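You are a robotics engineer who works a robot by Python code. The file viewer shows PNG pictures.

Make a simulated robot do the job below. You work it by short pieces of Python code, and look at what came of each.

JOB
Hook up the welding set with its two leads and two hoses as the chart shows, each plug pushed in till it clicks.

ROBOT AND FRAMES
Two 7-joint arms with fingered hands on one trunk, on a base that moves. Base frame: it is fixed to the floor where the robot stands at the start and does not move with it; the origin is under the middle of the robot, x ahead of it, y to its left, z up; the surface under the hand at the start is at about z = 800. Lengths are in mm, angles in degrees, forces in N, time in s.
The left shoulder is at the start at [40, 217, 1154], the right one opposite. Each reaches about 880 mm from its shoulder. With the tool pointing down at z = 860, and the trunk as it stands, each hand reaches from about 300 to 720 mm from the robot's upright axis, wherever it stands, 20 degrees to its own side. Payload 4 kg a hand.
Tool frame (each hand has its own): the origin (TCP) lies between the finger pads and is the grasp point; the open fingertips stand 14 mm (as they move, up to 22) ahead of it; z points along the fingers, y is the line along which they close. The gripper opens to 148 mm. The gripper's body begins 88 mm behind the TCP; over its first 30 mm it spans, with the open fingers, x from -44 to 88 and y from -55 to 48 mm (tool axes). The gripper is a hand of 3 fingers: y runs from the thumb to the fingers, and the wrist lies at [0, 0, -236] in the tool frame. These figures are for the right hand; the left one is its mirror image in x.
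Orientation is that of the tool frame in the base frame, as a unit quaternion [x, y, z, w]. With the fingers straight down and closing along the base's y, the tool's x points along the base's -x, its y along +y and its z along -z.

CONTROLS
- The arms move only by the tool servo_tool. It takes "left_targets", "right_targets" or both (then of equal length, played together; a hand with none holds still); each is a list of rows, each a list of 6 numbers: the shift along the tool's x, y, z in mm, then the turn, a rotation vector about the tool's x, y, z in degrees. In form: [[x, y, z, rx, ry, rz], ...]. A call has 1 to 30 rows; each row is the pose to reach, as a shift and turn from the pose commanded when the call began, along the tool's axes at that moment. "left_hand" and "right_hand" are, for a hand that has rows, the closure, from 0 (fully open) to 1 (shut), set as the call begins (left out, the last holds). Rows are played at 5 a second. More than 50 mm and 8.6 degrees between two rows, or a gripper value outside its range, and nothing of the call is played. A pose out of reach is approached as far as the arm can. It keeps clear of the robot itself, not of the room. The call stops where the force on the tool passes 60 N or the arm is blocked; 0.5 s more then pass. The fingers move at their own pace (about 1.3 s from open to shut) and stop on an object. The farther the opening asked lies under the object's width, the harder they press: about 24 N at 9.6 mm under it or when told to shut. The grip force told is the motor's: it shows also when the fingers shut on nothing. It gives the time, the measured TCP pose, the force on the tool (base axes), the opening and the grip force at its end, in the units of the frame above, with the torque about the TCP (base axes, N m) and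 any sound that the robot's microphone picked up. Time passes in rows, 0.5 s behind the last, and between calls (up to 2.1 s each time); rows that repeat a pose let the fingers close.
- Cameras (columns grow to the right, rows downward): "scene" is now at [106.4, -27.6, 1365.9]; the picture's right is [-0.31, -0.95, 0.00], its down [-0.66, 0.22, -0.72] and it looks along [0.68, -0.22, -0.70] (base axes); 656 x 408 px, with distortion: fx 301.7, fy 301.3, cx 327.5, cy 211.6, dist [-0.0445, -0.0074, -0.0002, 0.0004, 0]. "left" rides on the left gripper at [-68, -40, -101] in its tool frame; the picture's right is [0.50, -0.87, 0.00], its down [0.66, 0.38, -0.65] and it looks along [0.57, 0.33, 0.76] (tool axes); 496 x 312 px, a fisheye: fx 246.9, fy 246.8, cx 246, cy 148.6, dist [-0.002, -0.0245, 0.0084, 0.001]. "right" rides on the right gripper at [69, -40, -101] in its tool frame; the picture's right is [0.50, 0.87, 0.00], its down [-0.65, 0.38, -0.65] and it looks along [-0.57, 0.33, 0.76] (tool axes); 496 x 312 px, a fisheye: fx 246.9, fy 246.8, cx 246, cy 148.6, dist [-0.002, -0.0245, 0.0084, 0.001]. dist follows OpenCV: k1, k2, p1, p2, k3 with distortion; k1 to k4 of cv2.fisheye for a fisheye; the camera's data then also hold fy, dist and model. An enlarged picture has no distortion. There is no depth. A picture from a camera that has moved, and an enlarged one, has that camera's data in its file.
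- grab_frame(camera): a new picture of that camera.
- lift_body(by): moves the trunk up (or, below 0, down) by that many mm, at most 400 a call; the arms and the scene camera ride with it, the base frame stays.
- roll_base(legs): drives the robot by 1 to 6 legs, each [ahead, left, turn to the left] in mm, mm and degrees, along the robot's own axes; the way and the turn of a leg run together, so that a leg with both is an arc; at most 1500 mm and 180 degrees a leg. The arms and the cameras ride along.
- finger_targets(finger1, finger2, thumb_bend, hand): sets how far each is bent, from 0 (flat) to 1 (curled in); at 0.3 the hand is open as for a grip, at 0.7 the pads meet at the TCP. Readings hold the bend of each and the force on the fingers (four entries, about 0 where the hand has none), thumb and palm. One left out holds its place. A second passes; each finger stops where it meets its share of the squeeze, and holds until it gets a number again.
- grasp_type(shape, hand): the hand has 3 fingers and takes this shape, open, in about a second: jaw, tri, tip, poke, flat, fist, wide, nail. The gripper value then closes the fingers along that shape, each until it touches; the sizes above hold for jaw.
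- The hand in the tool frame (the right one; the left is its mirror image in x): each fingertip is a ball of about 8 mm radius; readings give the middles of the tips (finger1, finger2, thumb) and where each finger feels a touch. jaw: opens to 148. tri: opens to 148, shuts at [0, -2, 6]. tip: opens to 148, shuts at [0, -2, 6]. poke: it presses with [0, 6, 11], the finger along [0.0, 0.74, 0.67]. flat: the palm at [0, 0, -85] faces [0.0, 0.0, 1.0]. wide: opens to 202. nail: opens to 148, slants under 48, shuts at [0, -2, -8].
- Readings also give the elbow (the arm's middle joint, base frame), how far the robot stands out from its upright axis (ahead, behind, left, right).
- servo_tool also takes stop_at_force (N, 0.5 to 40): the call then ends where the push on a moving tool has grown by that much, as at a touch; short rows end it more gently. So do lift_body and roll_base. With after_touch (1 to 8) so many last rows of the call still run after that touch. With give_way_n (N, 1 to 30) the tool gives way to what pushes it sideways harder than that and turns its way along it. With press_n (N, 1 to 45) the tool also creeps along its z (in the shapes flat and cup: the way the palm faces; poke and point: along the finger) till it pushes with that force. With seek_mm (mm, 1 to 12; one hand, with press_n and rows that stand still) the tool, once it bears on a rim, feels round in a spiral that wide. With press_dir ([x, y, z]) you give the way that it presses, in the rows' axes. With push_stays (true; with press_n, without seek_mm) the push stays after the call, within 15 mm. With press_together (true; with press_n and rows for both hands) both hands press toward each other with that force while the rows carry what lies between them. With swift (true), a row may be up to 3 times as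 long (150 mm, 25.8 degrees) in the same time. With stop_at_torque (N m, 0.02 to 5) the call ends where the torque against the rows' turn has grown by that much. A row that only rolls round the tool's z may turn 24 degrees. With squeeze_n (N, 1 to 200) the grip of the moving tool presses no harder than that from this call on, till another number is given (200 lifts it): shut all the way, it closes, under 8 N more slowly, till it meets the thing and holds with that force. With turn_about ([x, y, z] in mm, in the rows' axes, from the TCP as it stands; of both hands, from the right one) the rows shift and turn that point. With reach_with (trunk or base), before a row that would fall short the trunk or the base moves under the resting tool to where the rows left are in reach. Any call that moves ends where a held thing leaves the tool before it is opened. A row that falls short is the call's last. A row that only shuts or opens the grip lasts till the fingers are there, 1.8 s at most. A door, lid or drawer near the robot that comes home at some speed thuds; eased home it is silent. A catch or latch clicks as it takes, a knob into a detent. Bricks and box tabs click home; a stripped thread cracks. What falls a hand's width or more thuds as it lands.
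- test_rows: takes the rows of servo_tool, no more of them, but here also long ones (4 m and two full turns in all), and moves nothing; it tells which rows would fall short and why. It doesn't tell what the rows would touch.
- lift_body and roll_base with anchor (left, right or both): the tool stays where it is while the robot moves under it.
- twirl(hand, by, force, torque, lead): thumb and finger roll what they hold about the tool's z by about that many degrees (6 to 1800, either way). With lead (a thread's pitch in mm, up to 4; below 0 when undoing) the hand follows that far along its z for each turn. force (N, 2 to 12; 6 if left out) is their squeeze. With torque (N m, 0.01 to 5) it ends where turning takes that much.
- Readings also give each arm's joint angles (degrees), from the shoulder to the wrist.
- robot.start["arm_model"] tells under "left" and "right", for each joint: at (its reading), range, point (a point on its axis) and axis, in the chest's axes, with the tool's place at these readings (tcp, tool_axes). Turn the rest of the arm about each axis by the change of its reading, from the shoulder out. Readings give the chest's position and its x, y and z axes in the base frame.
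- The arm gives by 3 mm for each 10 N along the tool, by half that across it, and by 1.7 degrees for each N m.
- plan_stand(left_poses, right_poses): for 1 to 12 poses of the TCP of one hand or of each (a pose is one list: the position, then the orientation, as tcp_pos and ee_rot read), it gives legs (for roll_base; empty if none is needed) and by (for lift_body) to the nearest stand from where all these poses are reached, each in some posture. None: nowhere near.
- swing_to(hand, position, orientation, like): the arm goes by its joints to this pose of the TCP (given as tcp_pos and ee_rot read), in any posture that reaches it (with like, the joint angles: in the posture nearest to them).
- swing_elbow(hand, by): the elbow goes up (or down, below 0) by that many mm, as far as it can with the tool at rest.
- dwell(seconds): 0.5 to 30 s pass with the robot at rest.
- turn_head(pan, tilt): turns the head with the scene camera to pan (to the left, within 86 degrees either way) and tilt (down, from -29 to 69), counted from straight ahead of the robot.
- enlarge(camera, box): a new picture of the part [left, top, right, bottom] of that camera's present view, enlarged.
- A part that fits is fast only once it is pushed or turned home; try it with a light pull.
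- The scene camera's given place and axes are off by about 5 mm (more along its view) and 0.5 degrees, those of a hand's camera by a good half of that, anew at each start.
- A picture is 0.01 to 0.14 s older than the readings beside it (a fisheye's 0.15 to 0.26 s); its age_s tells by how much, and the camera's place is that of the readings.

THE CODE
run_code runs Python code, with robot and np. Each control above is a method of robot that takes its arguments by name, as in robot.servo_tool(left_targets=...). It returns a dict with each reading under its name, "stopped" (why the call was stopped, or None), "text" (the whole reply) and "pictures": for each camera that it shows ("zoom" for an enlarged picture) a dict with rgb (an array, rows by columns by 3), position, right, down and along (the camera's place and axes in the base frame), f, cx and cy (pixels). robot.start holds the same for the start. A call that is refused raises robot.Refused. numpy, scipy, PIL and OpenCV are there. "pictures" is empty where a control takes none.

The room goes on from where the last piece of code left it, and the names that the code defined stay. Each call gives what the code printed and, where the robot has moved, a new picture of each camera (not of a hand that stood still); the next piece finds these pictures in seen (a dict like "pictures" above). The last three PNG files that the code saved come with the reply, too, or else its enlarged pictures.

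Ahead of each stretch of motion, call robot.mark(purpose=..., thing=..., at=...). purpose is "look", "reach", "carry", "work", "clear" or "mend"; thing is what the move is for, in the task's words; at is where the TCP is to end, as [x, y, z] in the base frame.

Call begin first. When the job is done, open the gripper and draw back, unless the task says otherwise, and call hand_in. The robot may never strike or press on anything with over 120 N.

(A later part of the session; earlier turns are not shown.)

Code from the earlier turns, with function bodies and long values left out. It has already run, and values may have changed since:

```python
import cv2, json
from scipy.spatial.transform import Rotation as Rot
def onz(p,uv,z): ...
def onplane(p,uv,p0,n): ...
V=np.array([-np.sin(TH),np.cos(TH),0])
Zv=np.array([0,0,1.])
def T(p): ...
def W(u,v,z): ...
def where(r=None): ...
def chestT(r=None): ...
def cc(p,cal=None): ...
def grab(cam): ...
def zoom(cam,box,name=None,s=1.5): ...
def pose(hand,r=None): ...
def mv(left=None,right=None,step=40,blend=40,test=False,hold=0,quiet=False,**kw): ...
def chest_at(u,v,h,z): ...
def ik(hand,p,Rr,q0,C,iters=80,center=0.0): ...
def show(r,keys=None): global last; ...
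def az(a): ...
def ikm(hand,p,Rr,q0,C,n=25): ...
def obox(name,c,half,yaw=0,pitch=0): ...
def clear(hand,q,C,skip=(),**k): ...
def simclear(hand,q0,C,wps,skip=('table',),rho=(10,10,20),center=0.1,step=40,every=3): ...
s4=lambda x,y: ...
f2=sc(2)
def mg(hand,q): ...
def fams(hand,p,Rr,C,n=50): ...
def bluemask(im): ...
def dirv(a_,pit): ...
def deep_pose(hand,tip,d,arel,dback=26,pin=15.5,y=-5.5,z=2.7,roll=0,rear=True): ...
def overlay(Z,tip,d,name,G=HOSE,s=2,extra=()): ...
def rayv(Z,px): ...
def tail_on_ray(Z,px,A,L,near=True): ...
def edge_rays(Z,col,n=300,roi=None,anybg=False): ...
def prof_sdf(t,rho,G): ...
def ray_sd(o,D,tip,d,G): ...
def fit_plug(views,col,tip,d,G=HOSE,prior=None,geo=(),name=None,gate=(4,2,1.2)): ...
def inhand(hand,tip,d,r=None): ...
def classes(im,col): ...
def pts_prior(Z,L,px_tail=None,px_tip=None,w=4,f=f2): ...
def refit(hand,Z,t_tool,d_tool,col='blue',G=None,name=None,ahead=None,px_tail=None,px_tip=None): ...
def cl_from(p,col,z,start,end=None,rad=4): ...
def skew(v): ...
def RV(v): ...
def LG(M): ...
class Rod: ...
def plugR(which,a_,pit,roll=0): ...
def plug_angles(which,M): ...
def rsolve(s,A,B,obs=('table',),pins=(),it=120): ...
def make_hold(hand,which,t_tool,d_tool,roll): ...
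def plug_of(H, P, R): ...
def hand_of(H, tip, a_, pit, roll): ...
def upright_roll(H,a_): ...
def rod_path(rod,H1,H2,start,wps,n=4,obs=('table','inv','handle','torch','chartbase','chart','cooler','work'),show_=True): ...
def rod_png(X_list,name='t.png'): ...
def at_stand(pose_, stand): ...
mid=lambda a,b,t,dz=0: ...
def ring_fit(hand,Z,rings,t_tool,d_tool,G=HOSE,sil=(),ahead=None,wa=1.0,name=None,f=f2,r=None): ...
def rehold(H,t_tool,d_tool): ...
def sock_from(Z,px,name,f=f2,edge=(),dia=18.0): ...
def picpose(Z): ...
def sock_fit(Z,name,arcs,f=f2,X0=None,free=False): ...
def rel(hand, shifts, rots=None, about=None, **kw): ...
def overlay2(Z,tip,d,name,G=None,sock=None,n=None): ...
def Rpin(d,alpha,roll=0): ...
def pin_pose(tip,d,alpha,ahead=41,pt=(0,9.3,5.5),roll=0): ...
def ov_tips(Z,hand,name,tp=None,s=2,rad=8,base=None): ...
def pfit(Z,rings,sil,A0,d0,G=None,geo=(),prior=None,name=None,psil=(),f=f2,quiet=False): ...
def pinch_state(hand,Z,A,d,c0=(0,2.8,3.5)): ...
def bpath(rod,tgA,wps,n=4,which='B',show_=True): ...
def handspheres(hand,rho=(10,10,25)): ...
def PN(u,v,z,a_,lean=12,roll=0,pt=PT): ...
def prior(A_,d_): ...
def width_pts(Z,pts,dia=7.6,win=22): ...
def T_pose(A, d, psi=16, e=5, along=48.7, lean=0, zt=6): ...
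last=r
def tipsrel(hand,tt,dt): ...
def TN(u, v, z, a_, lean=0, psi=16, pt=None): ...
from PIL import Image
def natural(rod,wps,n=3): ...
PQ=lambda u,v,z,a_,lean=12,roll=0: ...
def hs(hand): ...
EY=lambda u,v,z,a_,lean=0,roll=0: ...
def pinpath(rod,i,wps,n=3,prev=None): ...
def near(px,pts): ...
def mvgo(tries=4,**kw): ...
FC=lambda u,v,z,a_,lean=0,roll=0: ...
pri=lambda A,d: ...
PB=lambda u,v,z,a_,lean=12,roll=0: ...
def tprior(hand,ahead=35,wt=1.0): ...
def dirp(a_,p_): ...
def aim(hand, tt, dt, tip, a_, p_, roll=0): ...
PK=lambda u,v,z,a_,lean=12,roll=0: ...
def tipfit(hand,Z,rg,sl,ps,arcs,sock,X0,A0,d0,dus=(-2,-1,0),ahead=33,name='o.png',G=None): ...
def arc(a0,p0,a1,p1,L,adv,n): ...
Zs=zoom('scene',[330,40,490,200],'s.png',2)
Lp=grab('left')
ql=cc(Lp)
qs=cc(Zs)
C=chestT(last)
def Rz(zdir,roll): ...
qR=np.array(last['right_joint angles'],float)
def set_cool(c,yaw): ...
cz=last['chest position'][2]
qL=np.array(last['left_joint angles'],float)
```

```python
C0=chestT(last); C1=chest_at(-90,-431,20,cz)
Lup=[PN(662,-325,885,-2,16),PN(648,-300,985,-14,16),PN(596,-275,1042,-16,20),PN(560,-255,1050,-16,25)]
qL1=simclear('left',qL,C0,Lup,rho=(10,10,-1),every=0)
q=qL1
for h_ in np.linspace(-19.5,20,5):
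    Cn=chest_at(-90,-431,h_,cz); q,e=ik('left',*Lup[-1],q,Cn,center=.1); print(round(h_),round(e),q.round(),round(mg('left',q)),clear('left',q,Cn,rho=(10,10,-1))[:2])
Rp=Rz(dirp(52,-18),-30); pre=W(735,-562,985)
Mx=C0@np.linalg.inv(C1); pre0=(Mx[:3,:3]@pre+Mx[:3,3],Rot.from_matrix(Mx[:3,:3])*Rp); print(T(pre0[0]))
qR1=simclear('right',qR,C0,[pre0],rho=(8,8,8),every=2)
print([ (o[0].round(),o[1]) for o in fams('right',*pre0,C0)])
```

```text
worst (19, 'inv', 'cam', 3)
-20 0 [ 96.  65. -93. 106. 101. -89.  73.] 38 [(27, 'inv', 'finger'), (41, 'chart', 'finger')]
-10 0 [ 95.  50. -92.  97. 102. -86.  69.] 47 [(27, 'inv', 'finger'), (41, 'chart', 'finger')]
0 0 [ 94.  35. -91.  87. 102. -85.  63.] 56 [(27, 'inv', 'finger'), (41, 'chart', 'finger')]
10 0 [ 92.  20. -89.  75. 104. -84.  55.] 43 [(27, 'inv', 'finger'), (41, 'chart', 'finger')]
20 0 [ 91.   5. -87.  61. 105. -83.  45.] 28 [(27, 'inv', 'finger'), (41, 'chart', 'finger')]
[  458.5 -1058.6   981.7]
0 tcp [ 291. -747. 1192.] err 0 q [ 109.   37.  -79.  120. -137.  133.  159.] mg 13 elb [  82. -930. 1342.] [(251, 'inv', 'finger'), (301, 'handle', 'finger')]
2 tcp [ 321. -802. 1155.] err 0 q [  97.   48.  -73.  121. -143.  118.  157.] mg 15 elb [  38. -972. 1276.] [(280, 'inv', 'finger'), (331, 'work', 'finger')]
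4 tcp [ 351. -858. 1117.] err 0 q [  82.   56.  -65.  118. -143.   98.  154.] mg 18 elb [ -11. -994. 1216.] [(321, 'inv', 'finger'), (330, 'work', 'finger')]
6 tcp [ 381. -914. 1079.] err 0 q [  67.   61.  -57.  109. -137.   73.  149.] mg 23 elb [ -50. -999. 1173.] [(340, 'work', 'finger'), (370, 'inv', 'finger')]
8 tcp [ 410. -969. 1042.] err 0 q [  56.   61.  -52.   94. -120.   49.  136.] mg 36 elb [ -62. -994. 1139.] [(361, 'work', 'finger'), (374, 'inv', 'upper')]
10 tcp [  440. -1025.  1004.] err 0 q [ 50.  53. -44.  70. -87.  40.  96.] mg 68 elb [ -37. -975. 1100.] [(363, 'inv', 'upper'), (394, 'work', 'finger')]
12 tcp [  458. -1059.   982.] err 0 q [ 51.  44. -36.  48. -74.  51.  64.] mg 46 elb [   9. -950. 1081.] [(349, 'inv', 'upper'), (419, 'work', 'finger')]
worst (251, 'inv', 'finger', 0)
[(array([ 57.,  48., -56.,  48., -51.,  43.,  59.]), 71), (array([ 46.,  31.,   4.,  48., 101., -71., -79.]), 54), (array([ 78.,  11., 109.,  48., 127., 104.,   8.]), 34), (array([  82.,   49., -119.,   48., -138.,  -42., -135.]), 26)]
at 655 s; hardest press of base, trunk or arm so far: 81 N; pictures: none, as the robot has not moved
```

```python
S=grab('scene'); qs=cc(S)
for nm,p in [('corner',(1112,553)),('far',(1030,237)),('board',(1212,392)),('board2',(1268,540)),('vise',(1245,378)),('edge',(1310,572))]:
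    print(nm,[T(onz(qs,np.array(p)/2,z)).round() for z in (700,760,820,880)])
Zs=zoom('scene',[480,100,656,330],'s.png',1.5)
```

```text
corner [array([ 552., -920.,  700.]), array([ 508., -880.,  760.]), array([ 464., -839.,  820.]), array([ 420., -798.,  880.])]
far [array([1353., -903.,  700.]), array([1243., -863.,  760.]), array([1134., -824.,  820.]), array([1025., -785.,  880.])]
board [array([  938., -1165.,   700.]), array([  862., -1105.,   760.]), array([  787., -1044.,   820.]), array([ 712., -983.,  880.])]
board2 [array([  633., -1161.,   700.]), array([  582., -1100.,   760.]), array([  532., -1040.,   820.]), array([ 481., -980.,  880.])]
vise [array([  995., -1242.,   700.]), array([  915., -1175.,   760.]), array([  835., -1108.,   820.]), array([  755., -1041.,   880.])]
edge [array([  591., -1210.,   700.]), array([  544., -1145.,   760.]), array([  497., -1081.,   820.]), array([  450., -1017.,   880.])]
at 655 s; hardest press of base, trunk or arm so far: 81 N; pictures: s.png
```

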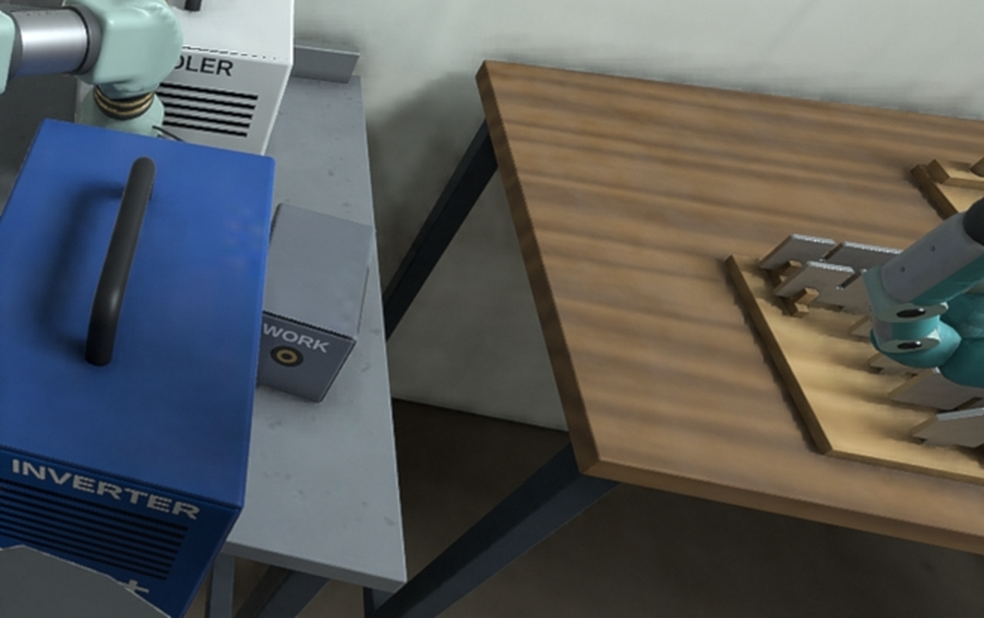

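```python
pre=W(722,-575,1010); pre0=(Mx[:3,:3]@pre+Mx[:3,3],Rot.from_matrix(Mx[:3,:3])*Rp)
robot.mark(purpose='mend',thing='cooler',at=[float(x) for x in pre])
r=mv(left=Lup,right=[pre0],step=40,blend=25)
if not r['stopped']:
    r=robot.roll_base(legs=[[0,0,39.5]],anchor='left'); show(r)
Rp_=grab('right'); Image.fromarray(Rp_['rgb']).resize((1240,780),Image.LANCZOS).save('r.png')
```

```text
t 659.2 stopped: None | base [ -90. -431.] -19.5 | L [ 556.8 -253.7 1053.1] F [ 0.3 -0.4  0.5] | R [  442.  -1061.2  1005.9] F [-0.   0.1  0. ]
left at [ 556.8 -253.7 1053.1] err [0.8 0.1 1.2] deg 0.3 elbow [ 298.3    3.  1249.9] q [94.7, 66.1, -90.3, 107.0, 101.5, -90.0, 73.6]
right at [  442.  -1061.2  1005.9] err [ 1.7 -0.9 -0.9] deg 0.3 elbow [ -26.5 -970.3 1095.8] q [50.0, 50.5, -40.1, 57.4, -70.8, 46.3, 71.4]
t 666.0 stopped: None | base [ -91. -431.] 20.2 | L [ 557.7 -248.5 1053.1] F [-0.5 -0.1  0.5] | R [ 723.3 -574.8 1004.9] F [-0.2  0.2 -0.2]
at 666 s; hardest press of base, trunk or arm so far: 81 N; pictures: scene, right, left, r.png
```

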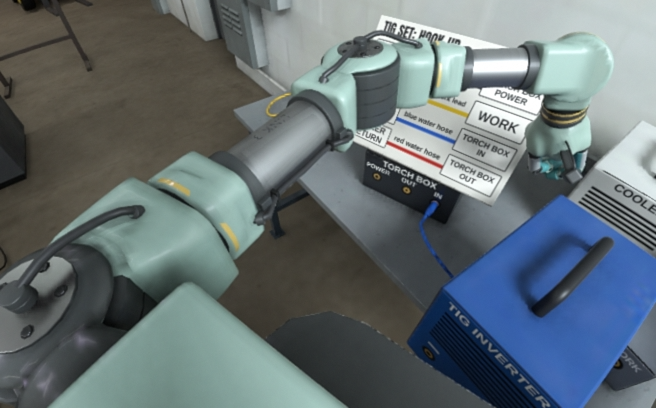

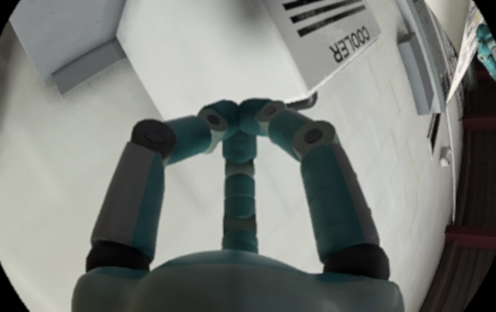

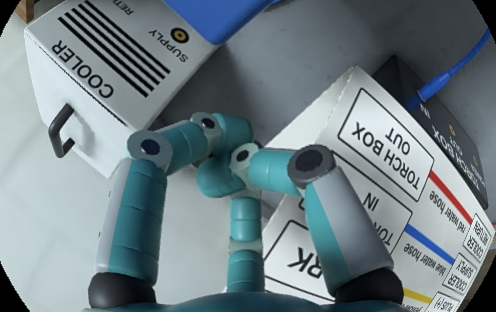

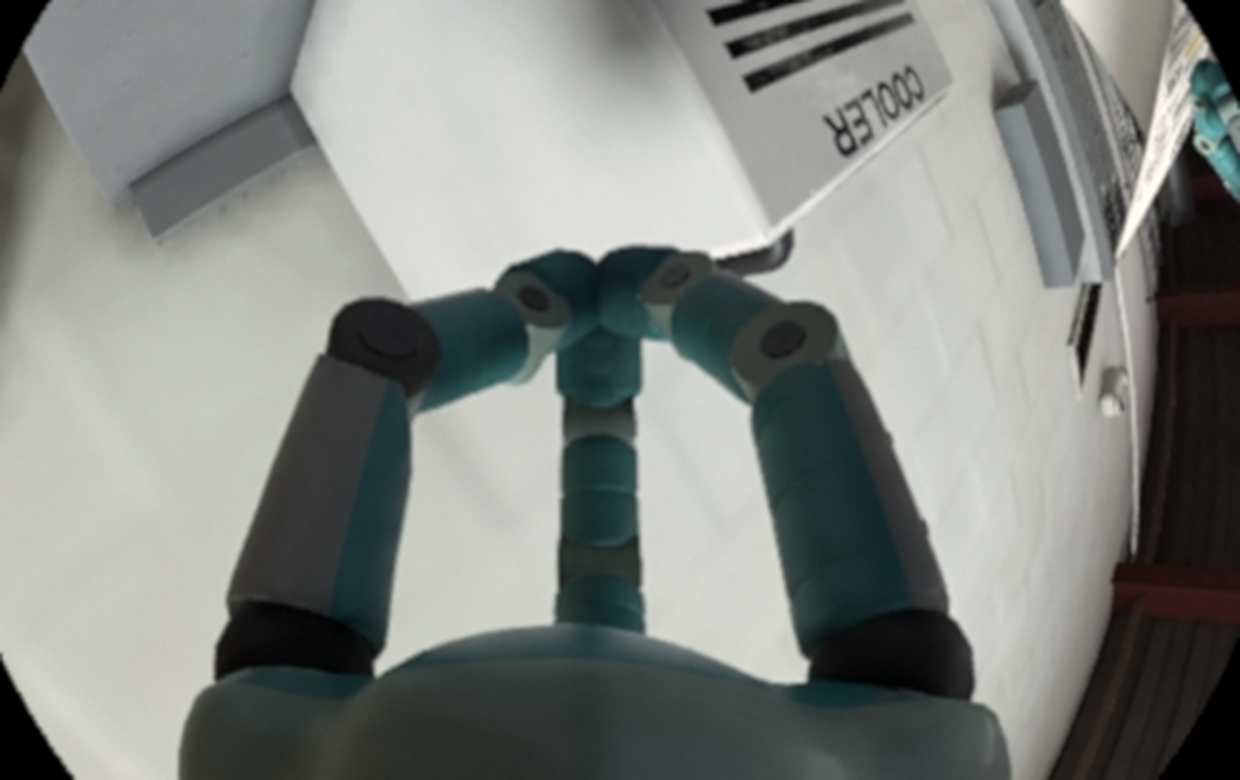

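```python
qr=cc(Rp_); print('rear foot',T(onz(qr,np.array((291,92))/2.5,801.5)), 'corner',T(onplane(qr,np.array((772,236))/2.5,W(0,-503,0),V)) if False else '')
robot.mark(purpose='mend',thing='cooler',at=[float(x) for x in W(735,-452,975)])
r=mv(right=[(W(748,-526,975),Rp)],step=25)
rows=[W(-0.2*s,s,0) for s in np.arange(5,46,5.)]
r=rel('right',rows,stop_at_force=40)
Lp=grab('left'); Image.fromarray(Lp['rgb']).resize((1240,780),Image.LANCZOS).save('l.png')
```

```text
rear foot [1065.1 -489.1  801.5] corner 
t 668.1 stopped: None | base [ -91. -431.] 20.2 | L [ 557.8 -248.8 1053.2] F [ 0.6  0.6 -0.7] | R [ 746.3 -525.5  975.7] F [ 1.3 -0.2  0.1]
right at [ 746.3 -525.5  975.7] err [-1.7  0.5  0.7] deg 0.2 elbow [ 329.5 -752.2 1078.1] q [53.7, 41.9, -41.3, 48.3, -71.7, 45.4, 67.4]
moved [-2.1  5.6  2.4] | stopped in row 9 (right hand): the force on the tool changed by as much as was asked; the commanded pose now lies on the row's line, as far along as the tool got | heard None | F [  1.6 -13.1  -2.5]
   right bend [0.72, 0.71, 0.7] ff [9.8, 0.1, 0.0, 0.1, 0.0] tips [[3.6, -2.3, 4.5], [-8.1, -1.5, 6.1], [-0.3, -11.2, 7.0]] touch [[19.5, 11.1, -2.6], None, None] force [  1.6 -13.1  -2.5] tq [-38.1 -12.  150. ]
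at 671 s; hardest press of base, trunk or arm so far: 81 N; pictures: scene, right, l.png
```

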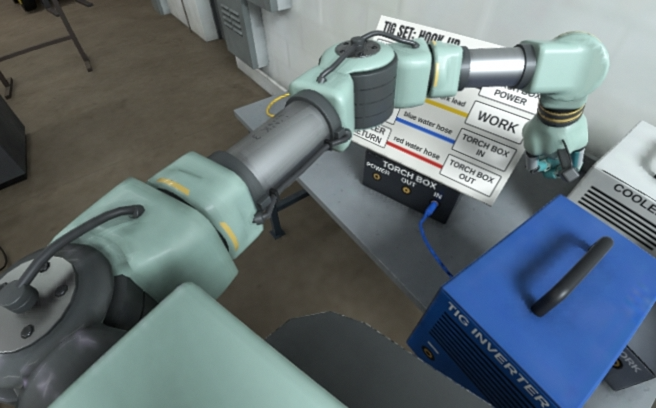

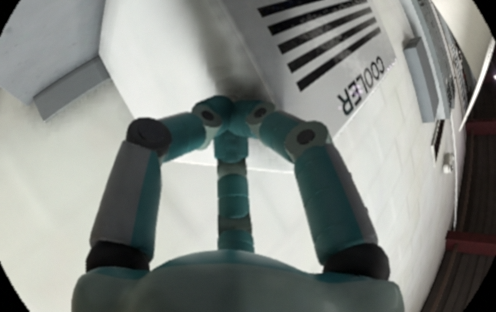

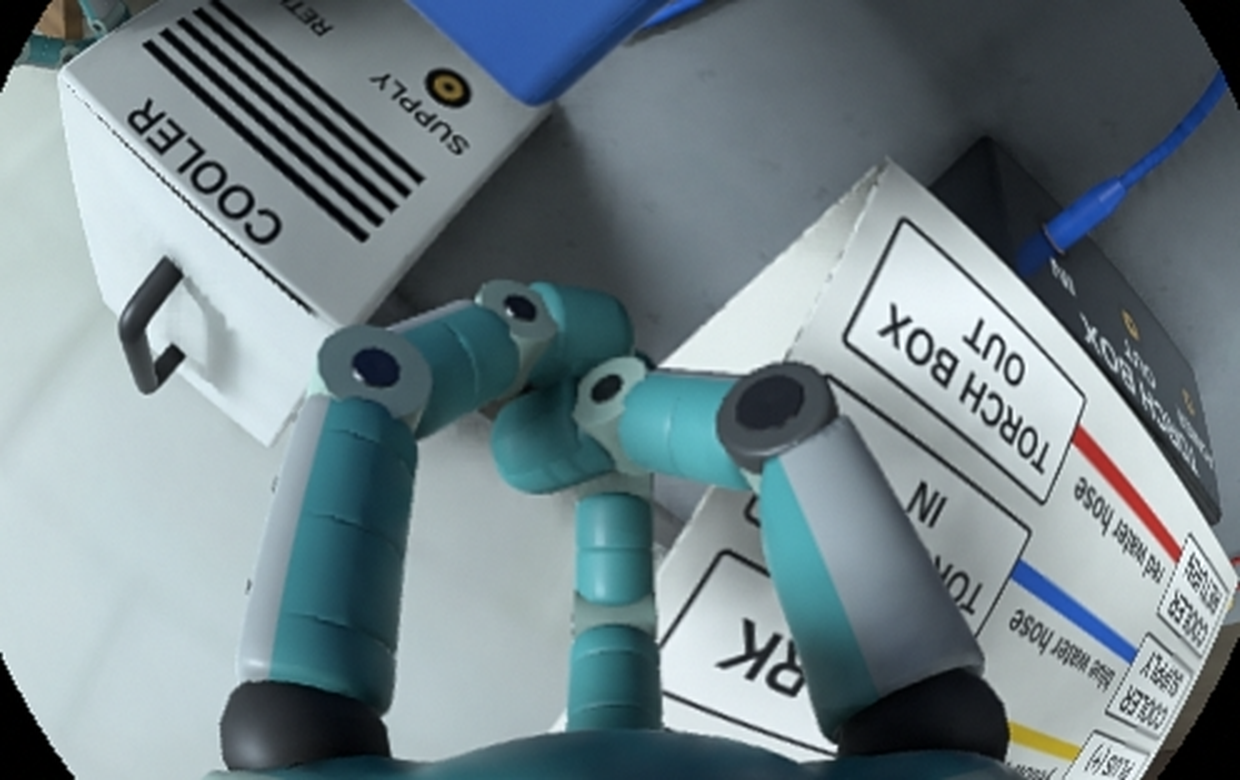

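```python
Z0=zoom('left',[130,5,230,105])
rows=[W(0.1*s,s,0.15*s) for s in np.arange(4,31,4.)]
r=rel('right',rows+[rows[-1]]*3)
Z1=zoom('left',[130,5,230,105])
g0=cv2.cvtColor(Z0['rgb'],cv2.COLOR_RGB2GRAY).astype(np.float32); g1=cv2.cvtColor(Z1['rgb'],cv2.COLOR_RGB2GRAY).astype(np.float32)
Image.fromarray(np.hstack([Z0['rgb'],Z1['rgb']])).save('z.png'); print(T(pose('right')[0]))
```

```text
moved [-2.   3.   2.5] | None | heard None | F [-12.2 -40.1  -3.1]
   right bend [0.73, 0.71, 0.69] ff [34.0, 0.0, 0.1, 0.0, 0.0] tips [[2.1, -4.8, 4.5], [-8.2, -3.8, 5.7], [0.2, -13.5, 7.6]] touch [[18.3, 8.8, -4.1], None, None] force [-12.  -39.7  -2.7] tq [-108.4  -55.2  680. ]
[ 742.2 -516.8  980.6]
at 673 s; hardest press of base, trunk or arm so far: 81 N; pictures: scene, right, left, z.png
```

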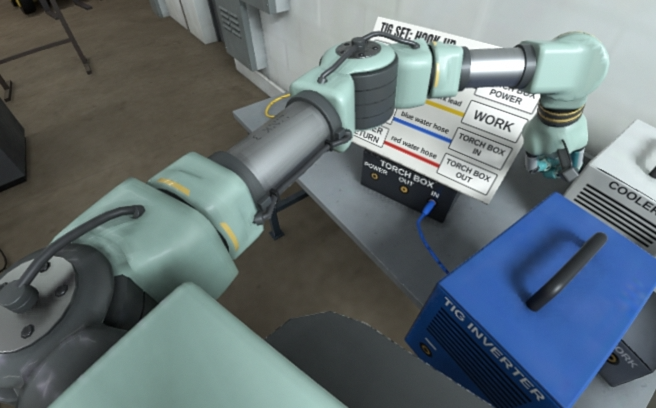

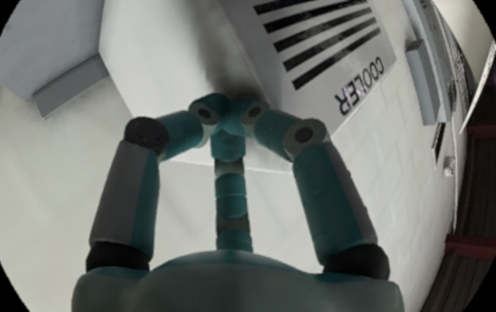

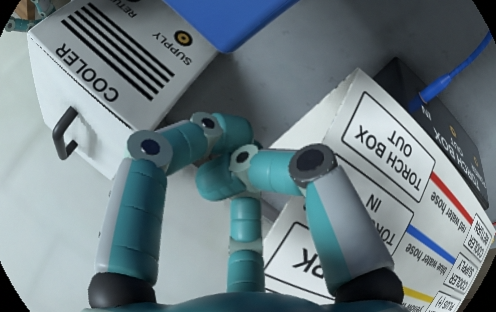

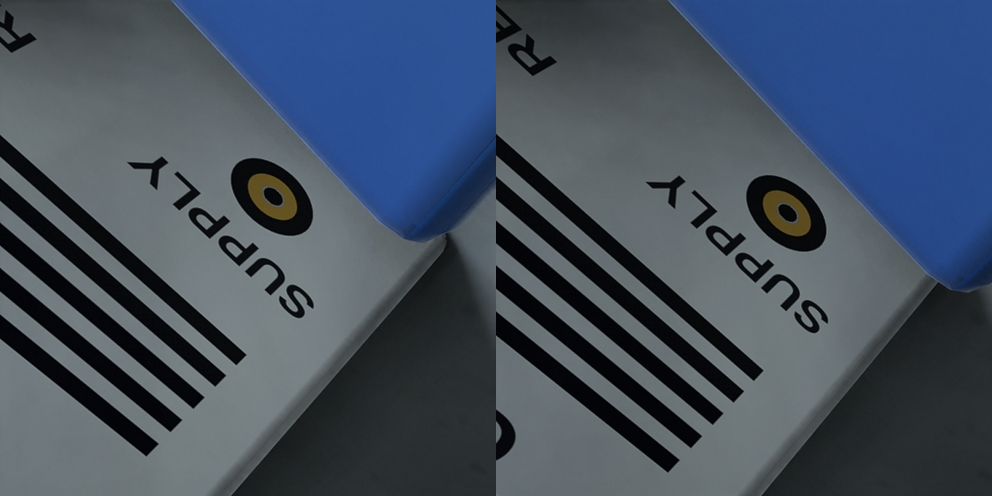

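```python
for Z_,p in ((Z0,(272,196)),(Z1,(787-496,212))): print(T(onz(cc(Z_),p,861)))
print(where(),T(pose('left')[0]))
rows=[W(-0.25*s,s,0.3*s) for s in np.arange(3,13,3.)]
r=rel('right',rows+[rows[-1]]*3)
Z2=zoom('left',[130,5,230,105],'z.png',1); print(T(pose('right')[0]),where())
```

```text
[ 728.6 -344.8  861. ]
[ 726.4 -344.9  861. ]
(array([ -91.2, -431.6]), 19.9) [ 557.1 -255.7 1053.6]
moved [-0.9 14.   2.3] | None | heard None | F [-10.1 -39.8  -5. ]
   right bend [0.74, 0.71, 0.69] ff [77.2, 0.0, 0.0, 0.0, 0.1] tips [[3.4, -6.0, 3.0], [-6.9, -5.2, 5.1], [-0.1, -13.7, 8.0]] touch [[2.5, -6.2, 7.1], None, None] force [-10.6 -38.5  -4. ] tq [-199.8  -31.5  380. ]
[ 741.2 -502.9  982.9] (array([ -91.2, -431.5]), 20.0)
at 676 s; hardest press of base, trunk or arm so far: 81 N; pictures: scene, right, z.png
```

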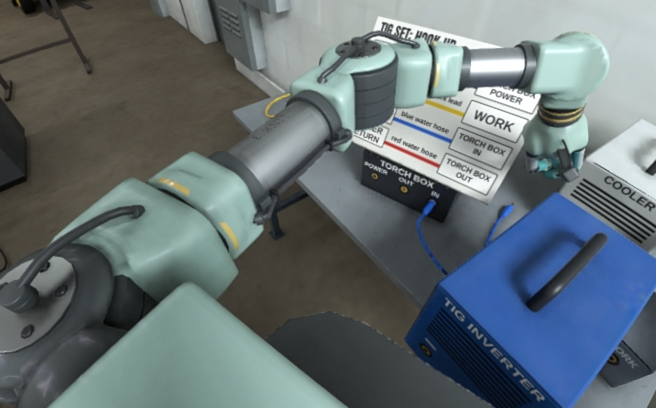

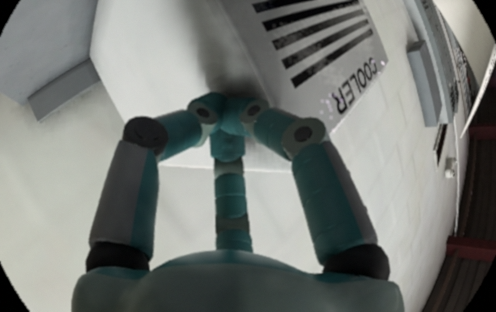

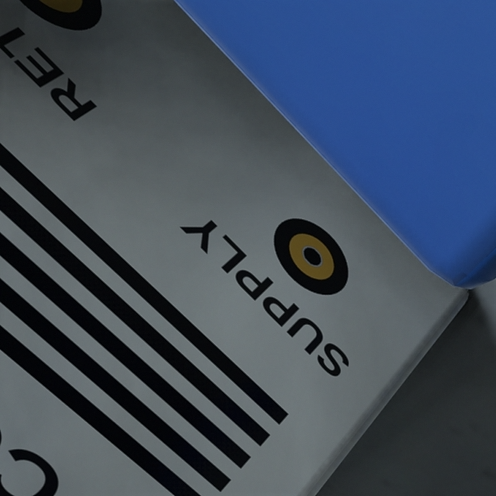

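```python
print(T(onz(cc(Z2),(312,256),861)))
rows=[W(-0.15*s,s,0.05*s) for s in np.arange(4,33,4.)]
r=rel('right',rows+[rows[-1]]*2)
Z3=zoom('left',[120,0,250,130],'z.png',2); print(T(pose('right')[0]),where())
Lp=grab('left'); Image.fromarray(Lp['rgb']).resize((1240,780),Image.LANCZOS).save('l.png')
```

```text
[ 735.1 -330.4  861. ]
moved [-7.7 25.9  2.9] | None | heard None | F [-19.5 -49.1   0.1]
   right bend [0.74, 0.72, 0.69] ff [81.0, 0.0, 0.0, 0.0, 0.0] tips [[2.2, -7.2, 1.7], [-6.6, -5.2, 3.9], [-0.5, -14.8, 7.9]] touch [[3.6, -6.0, 6.8], None, None] force [-19.9 -46.7   0.2] tq [-276.5  112.   -10. ]
[ 733.5 -477.   985.8] (array([ -91.3, -431.5]), 19.9)
at 678 s; hardest press of base, trunk or arm so far: 81 N; pictures: scene, right, z.png, l.png
```

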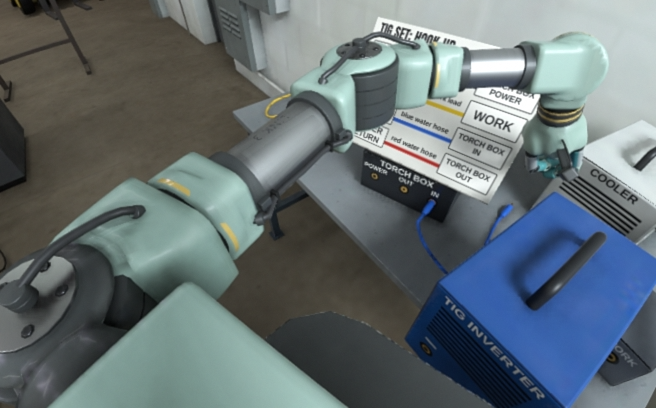

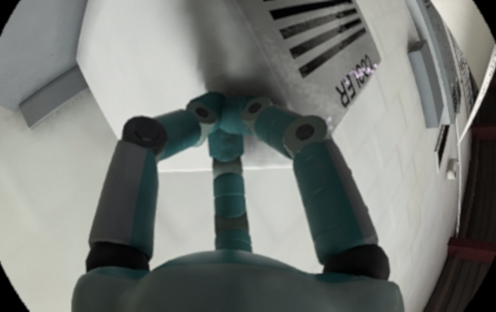

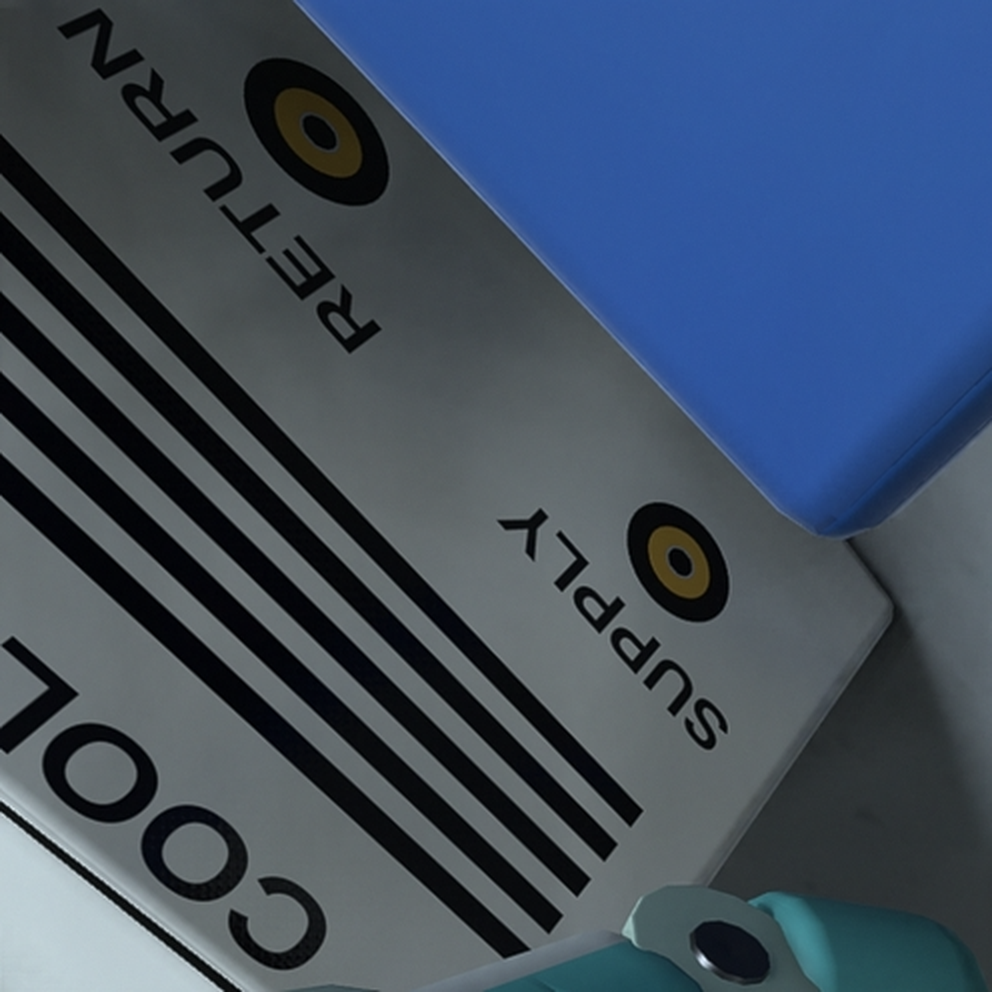

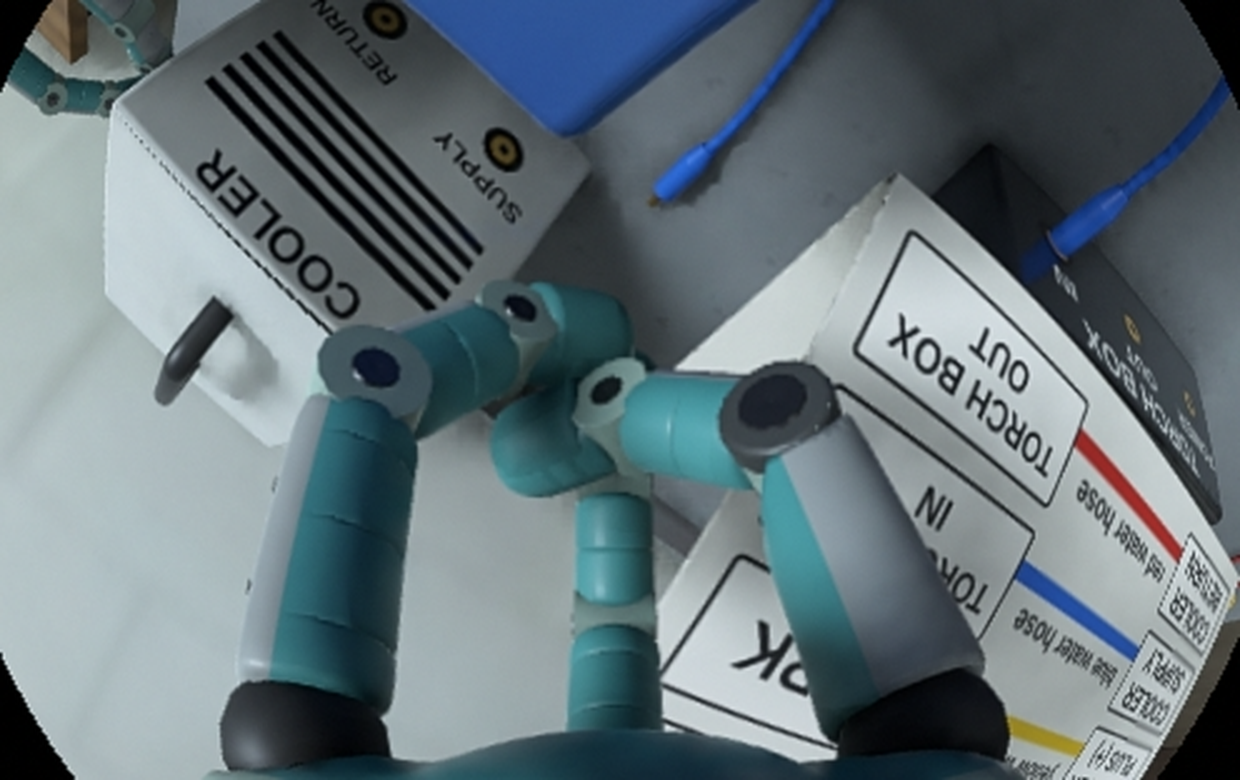

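```python
def coolpose(Z,ps,pr,f=f2,bias=(0,0)):
    s_=T(onz(cc(Z),f(*ps),861))[:2]-bias; r_=T(onz(cc(Z),f(*pr),861))[:2]-bias; e=(s_-r_); yaw=np.degrees(np.arctan2(-e[0],e[1])); n_=np.array([np.cos(np.radians(yaw)),np.sin(np.radians(yaw))])
    c=(s_+r_)/2+157*n_; print('SUP',s_,'RET',r_,'sep %.1f yaw %.1f'%(np.linalg.norm(e),yaw),'centre',c.round(1),'moved',np.linalg.norm(c-[880,-395]).round(1)); return c,yaw
coolpose(Z3,(679,561),(320,133),bias=(4,0))
ql=cc(Lp)
for p in [(653,203),(708,150),(760,90),(825,5)]: print(T(onz(ql,np.array(p)/2.5,808)).round())
```

```text
SUP [ 729.8 -301.9] RET [ 713.4 -410.9] sep 110.3 yaw -8.5 centre [ 876.9 -379.7] moved 15.6
[ 726. -204.  808.]
[ 664. -213.  808.]
[ 610. -226.  808.]
[ 546. -246.  808.]
at 678 s; hardest press of base, trunk or arm so far: 81 N; pictures: none, as the robot has not moved
```

```python
rows=[W(-3,0,0),W(-6,2,0),W(-8,5,0),W(-10,8,0),W(-11,11,0),W(-11,11,0),W(-11,11,0)]
r=rel('right',rows)
robot.mark(purpose='clear',thing='cooler',at=[float(x) for x in W(700,-545,1005)])
P,R=pose('right')
r=rel('right',[W(-4,-12,0),W(-10,-32,0),W(-16,-58,4),W(-20,-84,12),W(-22,-100,20)])
Z3=zoom('left',[120,0,250,130],'z.png',2); print(T(pose('right')[0]),where())
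```

```text
moved [-8.6 16.   0. ] | None | heard None | F [-10.2 -43.8  -0.7]
   right bend [0.74, 0.72, 0.69] ff [73.7, 0.0, 0.0, 0.0, 0.0] tips [[3.1, -6.8, 2.7], [-7.1, -7.6, 4.6], [-0.5, -14.8, 7.9]] touch [[3.1, -5.4, 7.3], None, None] force [-12.2 -36.8  -2.2] tq [-260.9   96.     0. ]
moved [-18.4 -72.3  20.5] | None | heard None | F [-0.1  0.9  1. ]
   right bend [0.72, 0.71, 0.7] ff [0.2, 0.0, 0.0, 0.1, 0.1] tips [[2.8, -0.6, 4.5], [-6.7, -0.9, 5.5], [0.0, -9.8, 6.8]] touch None force [-0.1  0.9  1. ] tq [-28.1  22.6 -40. ]
[ 706.4 -533.2 1006.3] (array([ -91.2, -431.5]), 20.0)
at 683 s; hardest press of base, trunk or arm so far: 81 N; pictures: scene, right, left, z.png
```

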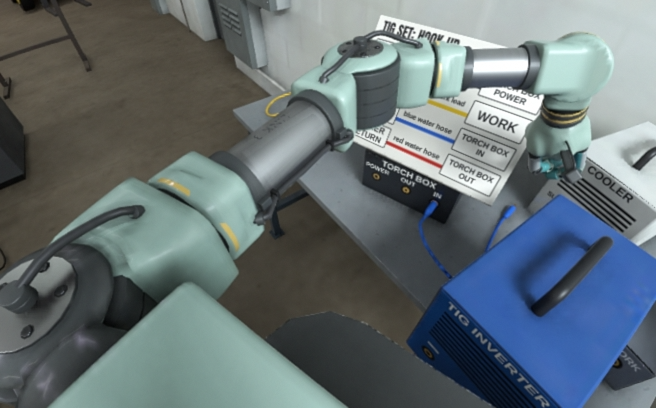

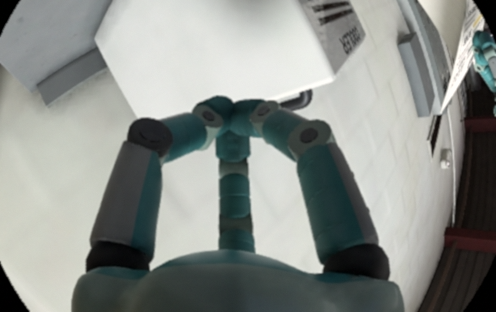

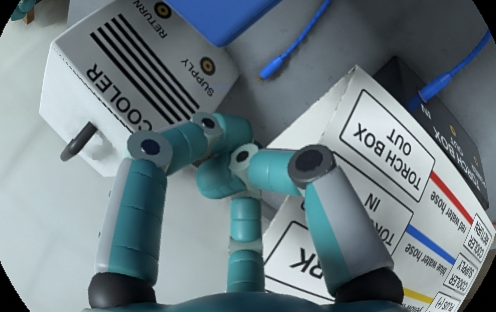

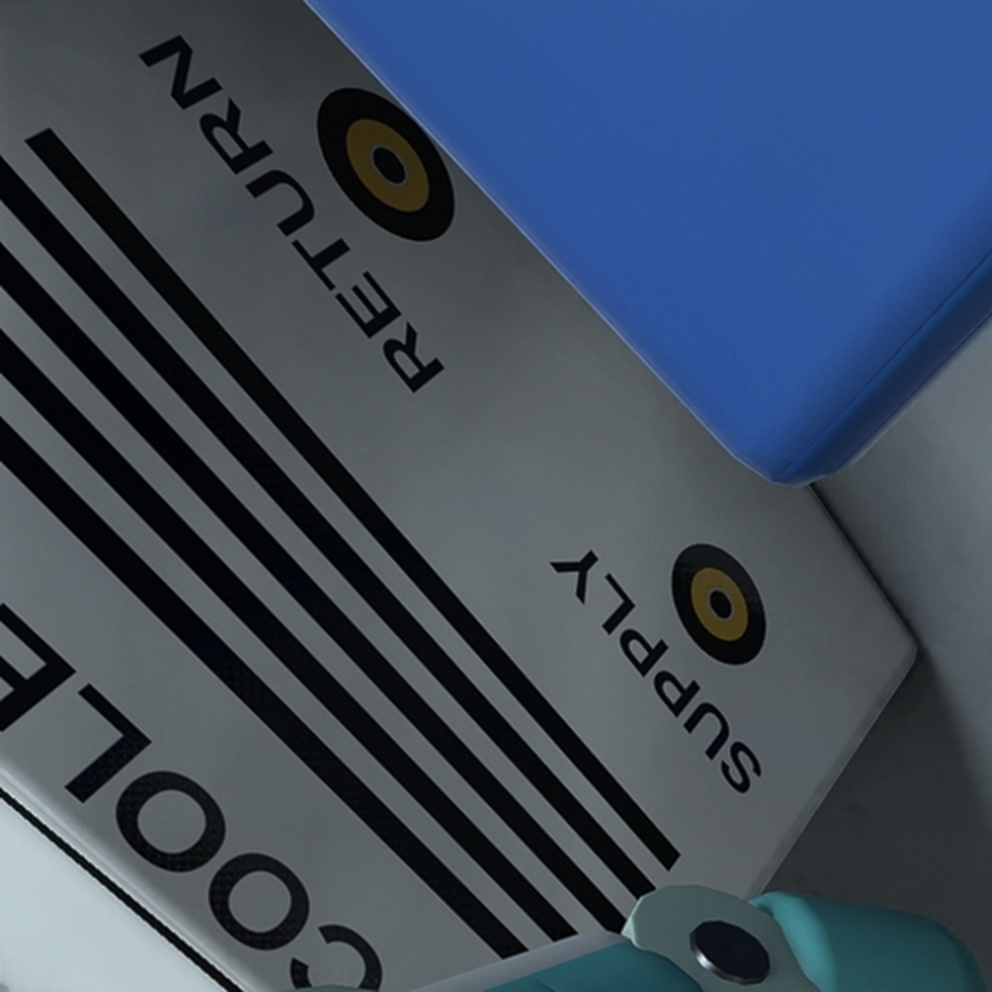

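```python
cC,yC=coolpose(Z3,(720,604),(389,166),bias=(4,0))
set_cool(cC,yC)
robot.mark(purpose='reach',thing='blue hose plug',at=[float(x) for x in W(690,-215,820)])
r=robot.roll_base(legs=[[0,0,-40.5]],anchor='left'); show(r)
Lp=grab('left'); ql=cc(Lp); Image.fromarray(Lp['rgb']).resize((1240,780),Image.LANCZOS).save('l.png')
```

```text
SUP [ 731.5 -282.5] RET [ 707.7 -390.8] sep 110.9 yaw -12.4 centre [ 872.9 -370.4] moved 25.6
t 689.3 stopped: None | base [ -89. -430.] -21.4 | L [ 558.8 -257.2 1052.6] F [ 0.1 -0.4  0.3] | R [  444.3 -1029.3  1007.8] F [0.6 0.2 0. ]
at 689 s; hardest press of base, trunk or arm so far: 81 N; pictures: scene, right, left, l.png
```

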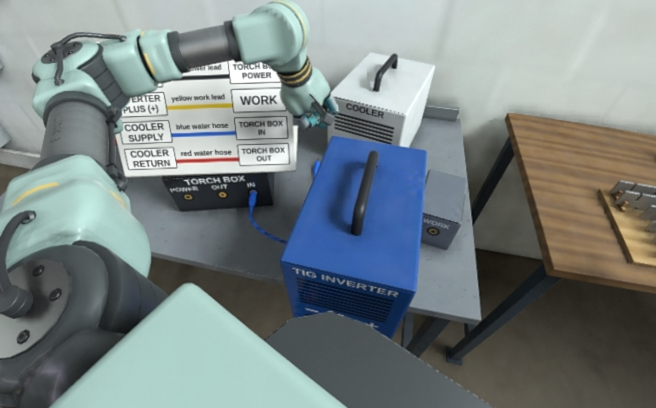

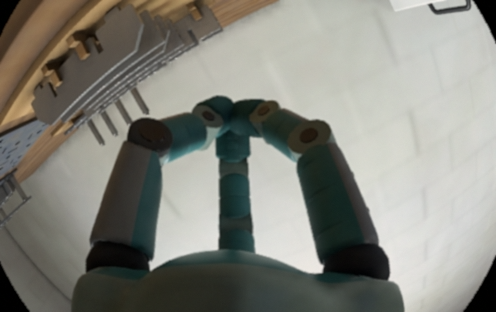

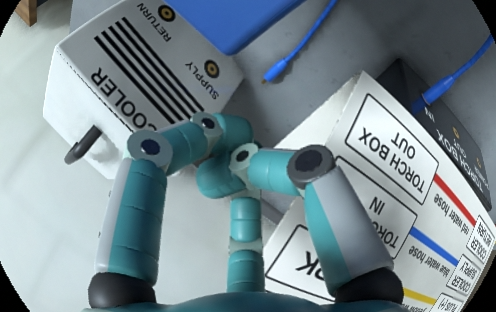

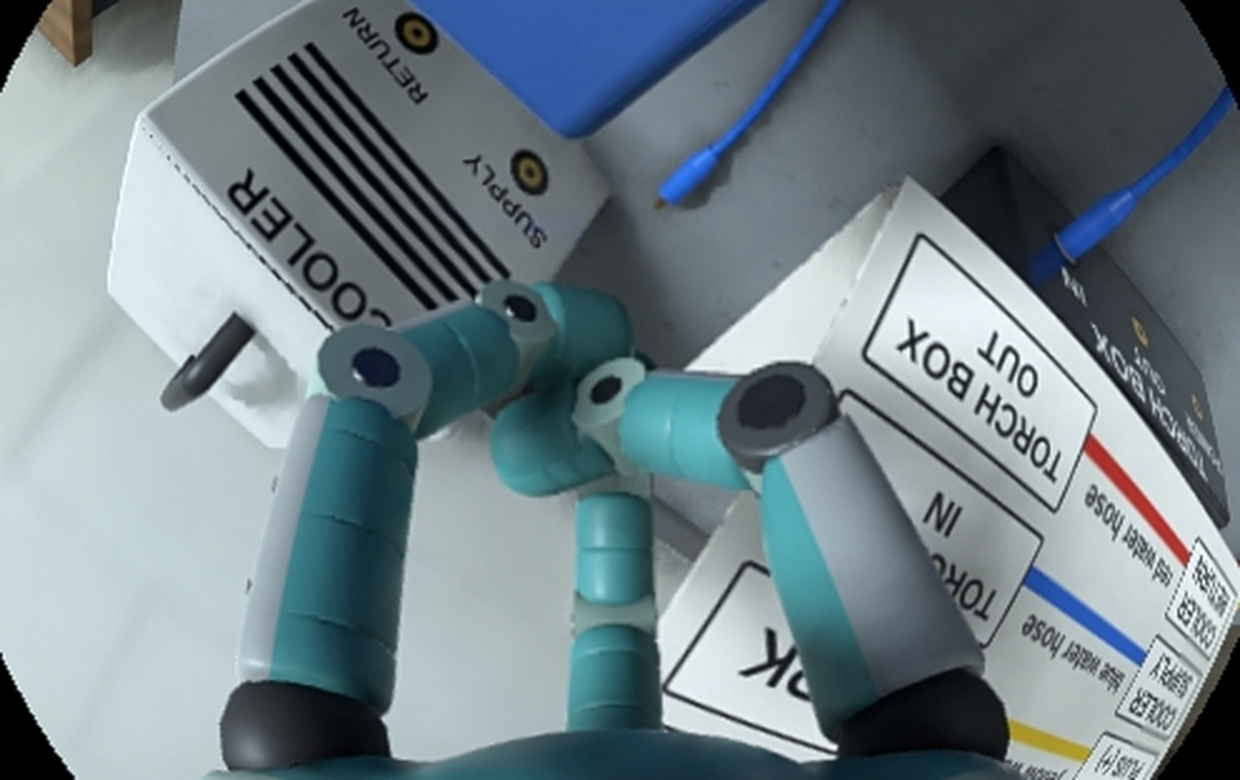

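```python
for p in [(656,208),(714,155),(766,95)]: print(T(onz(ql,np.array(p)/2.5,809)).round())
w=[PB(610,-265,1030,-14,18),PB(665,-258,975,-6,14,3),PB(684,-225,885,3,13,8),PB(682,-212,848,5,13,10)]
q_=simclear('left',np.array(last['left_joint angles'],float),chestT(last),w,rho=(23,23,-1),every=2)
simclear('left',q_,chestT(last),[PB(686,-209,818,6,13,10),PB(689,-258,814,-4,13,0)],rho=(23,23,-1),every=1,step=20)
```

```text
[ 728. -206.  809.]
[ 664. -214.  809.]
[ 610. -227.  809.]
0 tcp [ 571. -257. 1047.] err 0 q [ 95.  64. -90. 101. 105. -92.  72.] mg 43 elb [ 313.  -12. 1245.] [(26, 'chart', 'finger'), (38, 'inv', 'finger')]
2 tcp [ 634. -259. 1001.] err 0 q [ 91.  52. -92.  77. 108. -93.  65.] mg 55 elb [ 355.  -78. 1233.] [(31, 'inv', 'cam'), (33, 'chart', 'finger')]
4 tcp [ 666. -241.  933.] err 0 q [ 85.  44. -94.  60. 104. -88.  63.] mg 53 elb [ 372. -123. 1201.] [(33, 'chart', 'body'), (37, 'cooler', 'finger')]
6 tcp [ 674. -219.  867.] err 0 q [ 78.  39. -95.  48.  99. -82.  61.] mg 46 elb [ 376. -152. 1166.] [(13, 'chartbase', 'finger'), (20, 'chart', 'fore')]
7 tcp [ 673. -213.  852.] err 0 q [ 77.  38. -95.  46.  98. -81.  61.] mg 44 elb [ 376. -157. 1157.] [(13, 'chartbase', 'finger'), (15, 'chart', 'fore')]
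worst (13, 'chartbase', 'finger', 6)
0 tcp [ 675. -213.  843.] err 0 q [ 76.  37. -95.  43.  98. -80.  60.] mg 41 elb [ 376. -163. 1152.] [(12, 'chart', 'fore'), (16, 'chartbase', 'finger')]
1 tcp [ 677. -219.  828.] err 0 q [ 74.  36. -94.  40.  99. -77.  55.] mg 38 elb [ 375. -172. 1141.] [(9, 'chart', 'fore'), (20, 'chartbase', 'finger')]
2 tcp [ 679. -235.  820.] err 0 q [ 73.  35. -92.  38. 100. -74.  49.] mg 36 elb [ 374. -174. 1136.] [(7, 'chart', 'fore'), (24, 'cooler', 'finger')]
3 tcp [ 680. -250.  819.] err 0 q [ 72.  35. -90.  38. 102. -72.  44.] mg 36 elb [ 373. -174. 1133.] [(6, 'chart', 'fore'), (23, 'cooler', 'finger')]
4 tcp [ 680. -257.  818.] err 0 q [ 72.  35. -89.  38. 103. -71.  41.] mg 36 elb [ 373. -174. 1132.] [(6, 'chart', 'fore'), (22, 'cooler', 'finger')]
worst (6, 'chart', 'fore', 3)
at 689 s; hardest press of base, trunk or arm so far: 81 N; pictures: none, as the robot has not moved
```

```python
r=robot.finger_targets(finger1=0.62,finger2=0.62,hand='left'); show(r)
r=mv(left=w,step=35,blend=25,hold=1); hs('left')
Z=zoom('left',[150,60,300,210],'z.png',2)
```

```text
t 690.3 stopped: None | base [ -89. -430.] -21.4 | L [ 558.8 -257.1 1052.8] F [ 0.6 -0.1 -0.1] | R [  444.3 -1029.3  1007.7] F [-0.   0.7 -0.7]
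t 693.5 stopped: None | base [ -89. -430.] -21.4 | L [ 674.3 -213.9  850.8] F [ 0.   0.3 -0.7] | R [  444.3 -1029.7  1007.6] F [ 0.5 -0.2  1.1]
left at [ 674.3 -213.9  850.8] err [ 0.9 -0.4 -1.3] deg 0.2 elbow [ 371.1 -150.5 1154.9] q [76.1, 39.9, -93.0, 48.0, 97.1, -82.0, 62.1]
   left bend [0.62, 0.62, 0.89] ff [0.0, 0.0, 0.0, 0.0, 0.0] tips [[-20.1, 11.4, 6.5], [19.6, 10.7, 5.2], [0.4, 17.7, -15.9]] touch None force [ 0.   0.3 -0.7] tq [0. 0. 0.]
at 694 s; hardest press of base, trunk or arm so far: 81 N; pictures: scene, left, z.png
```

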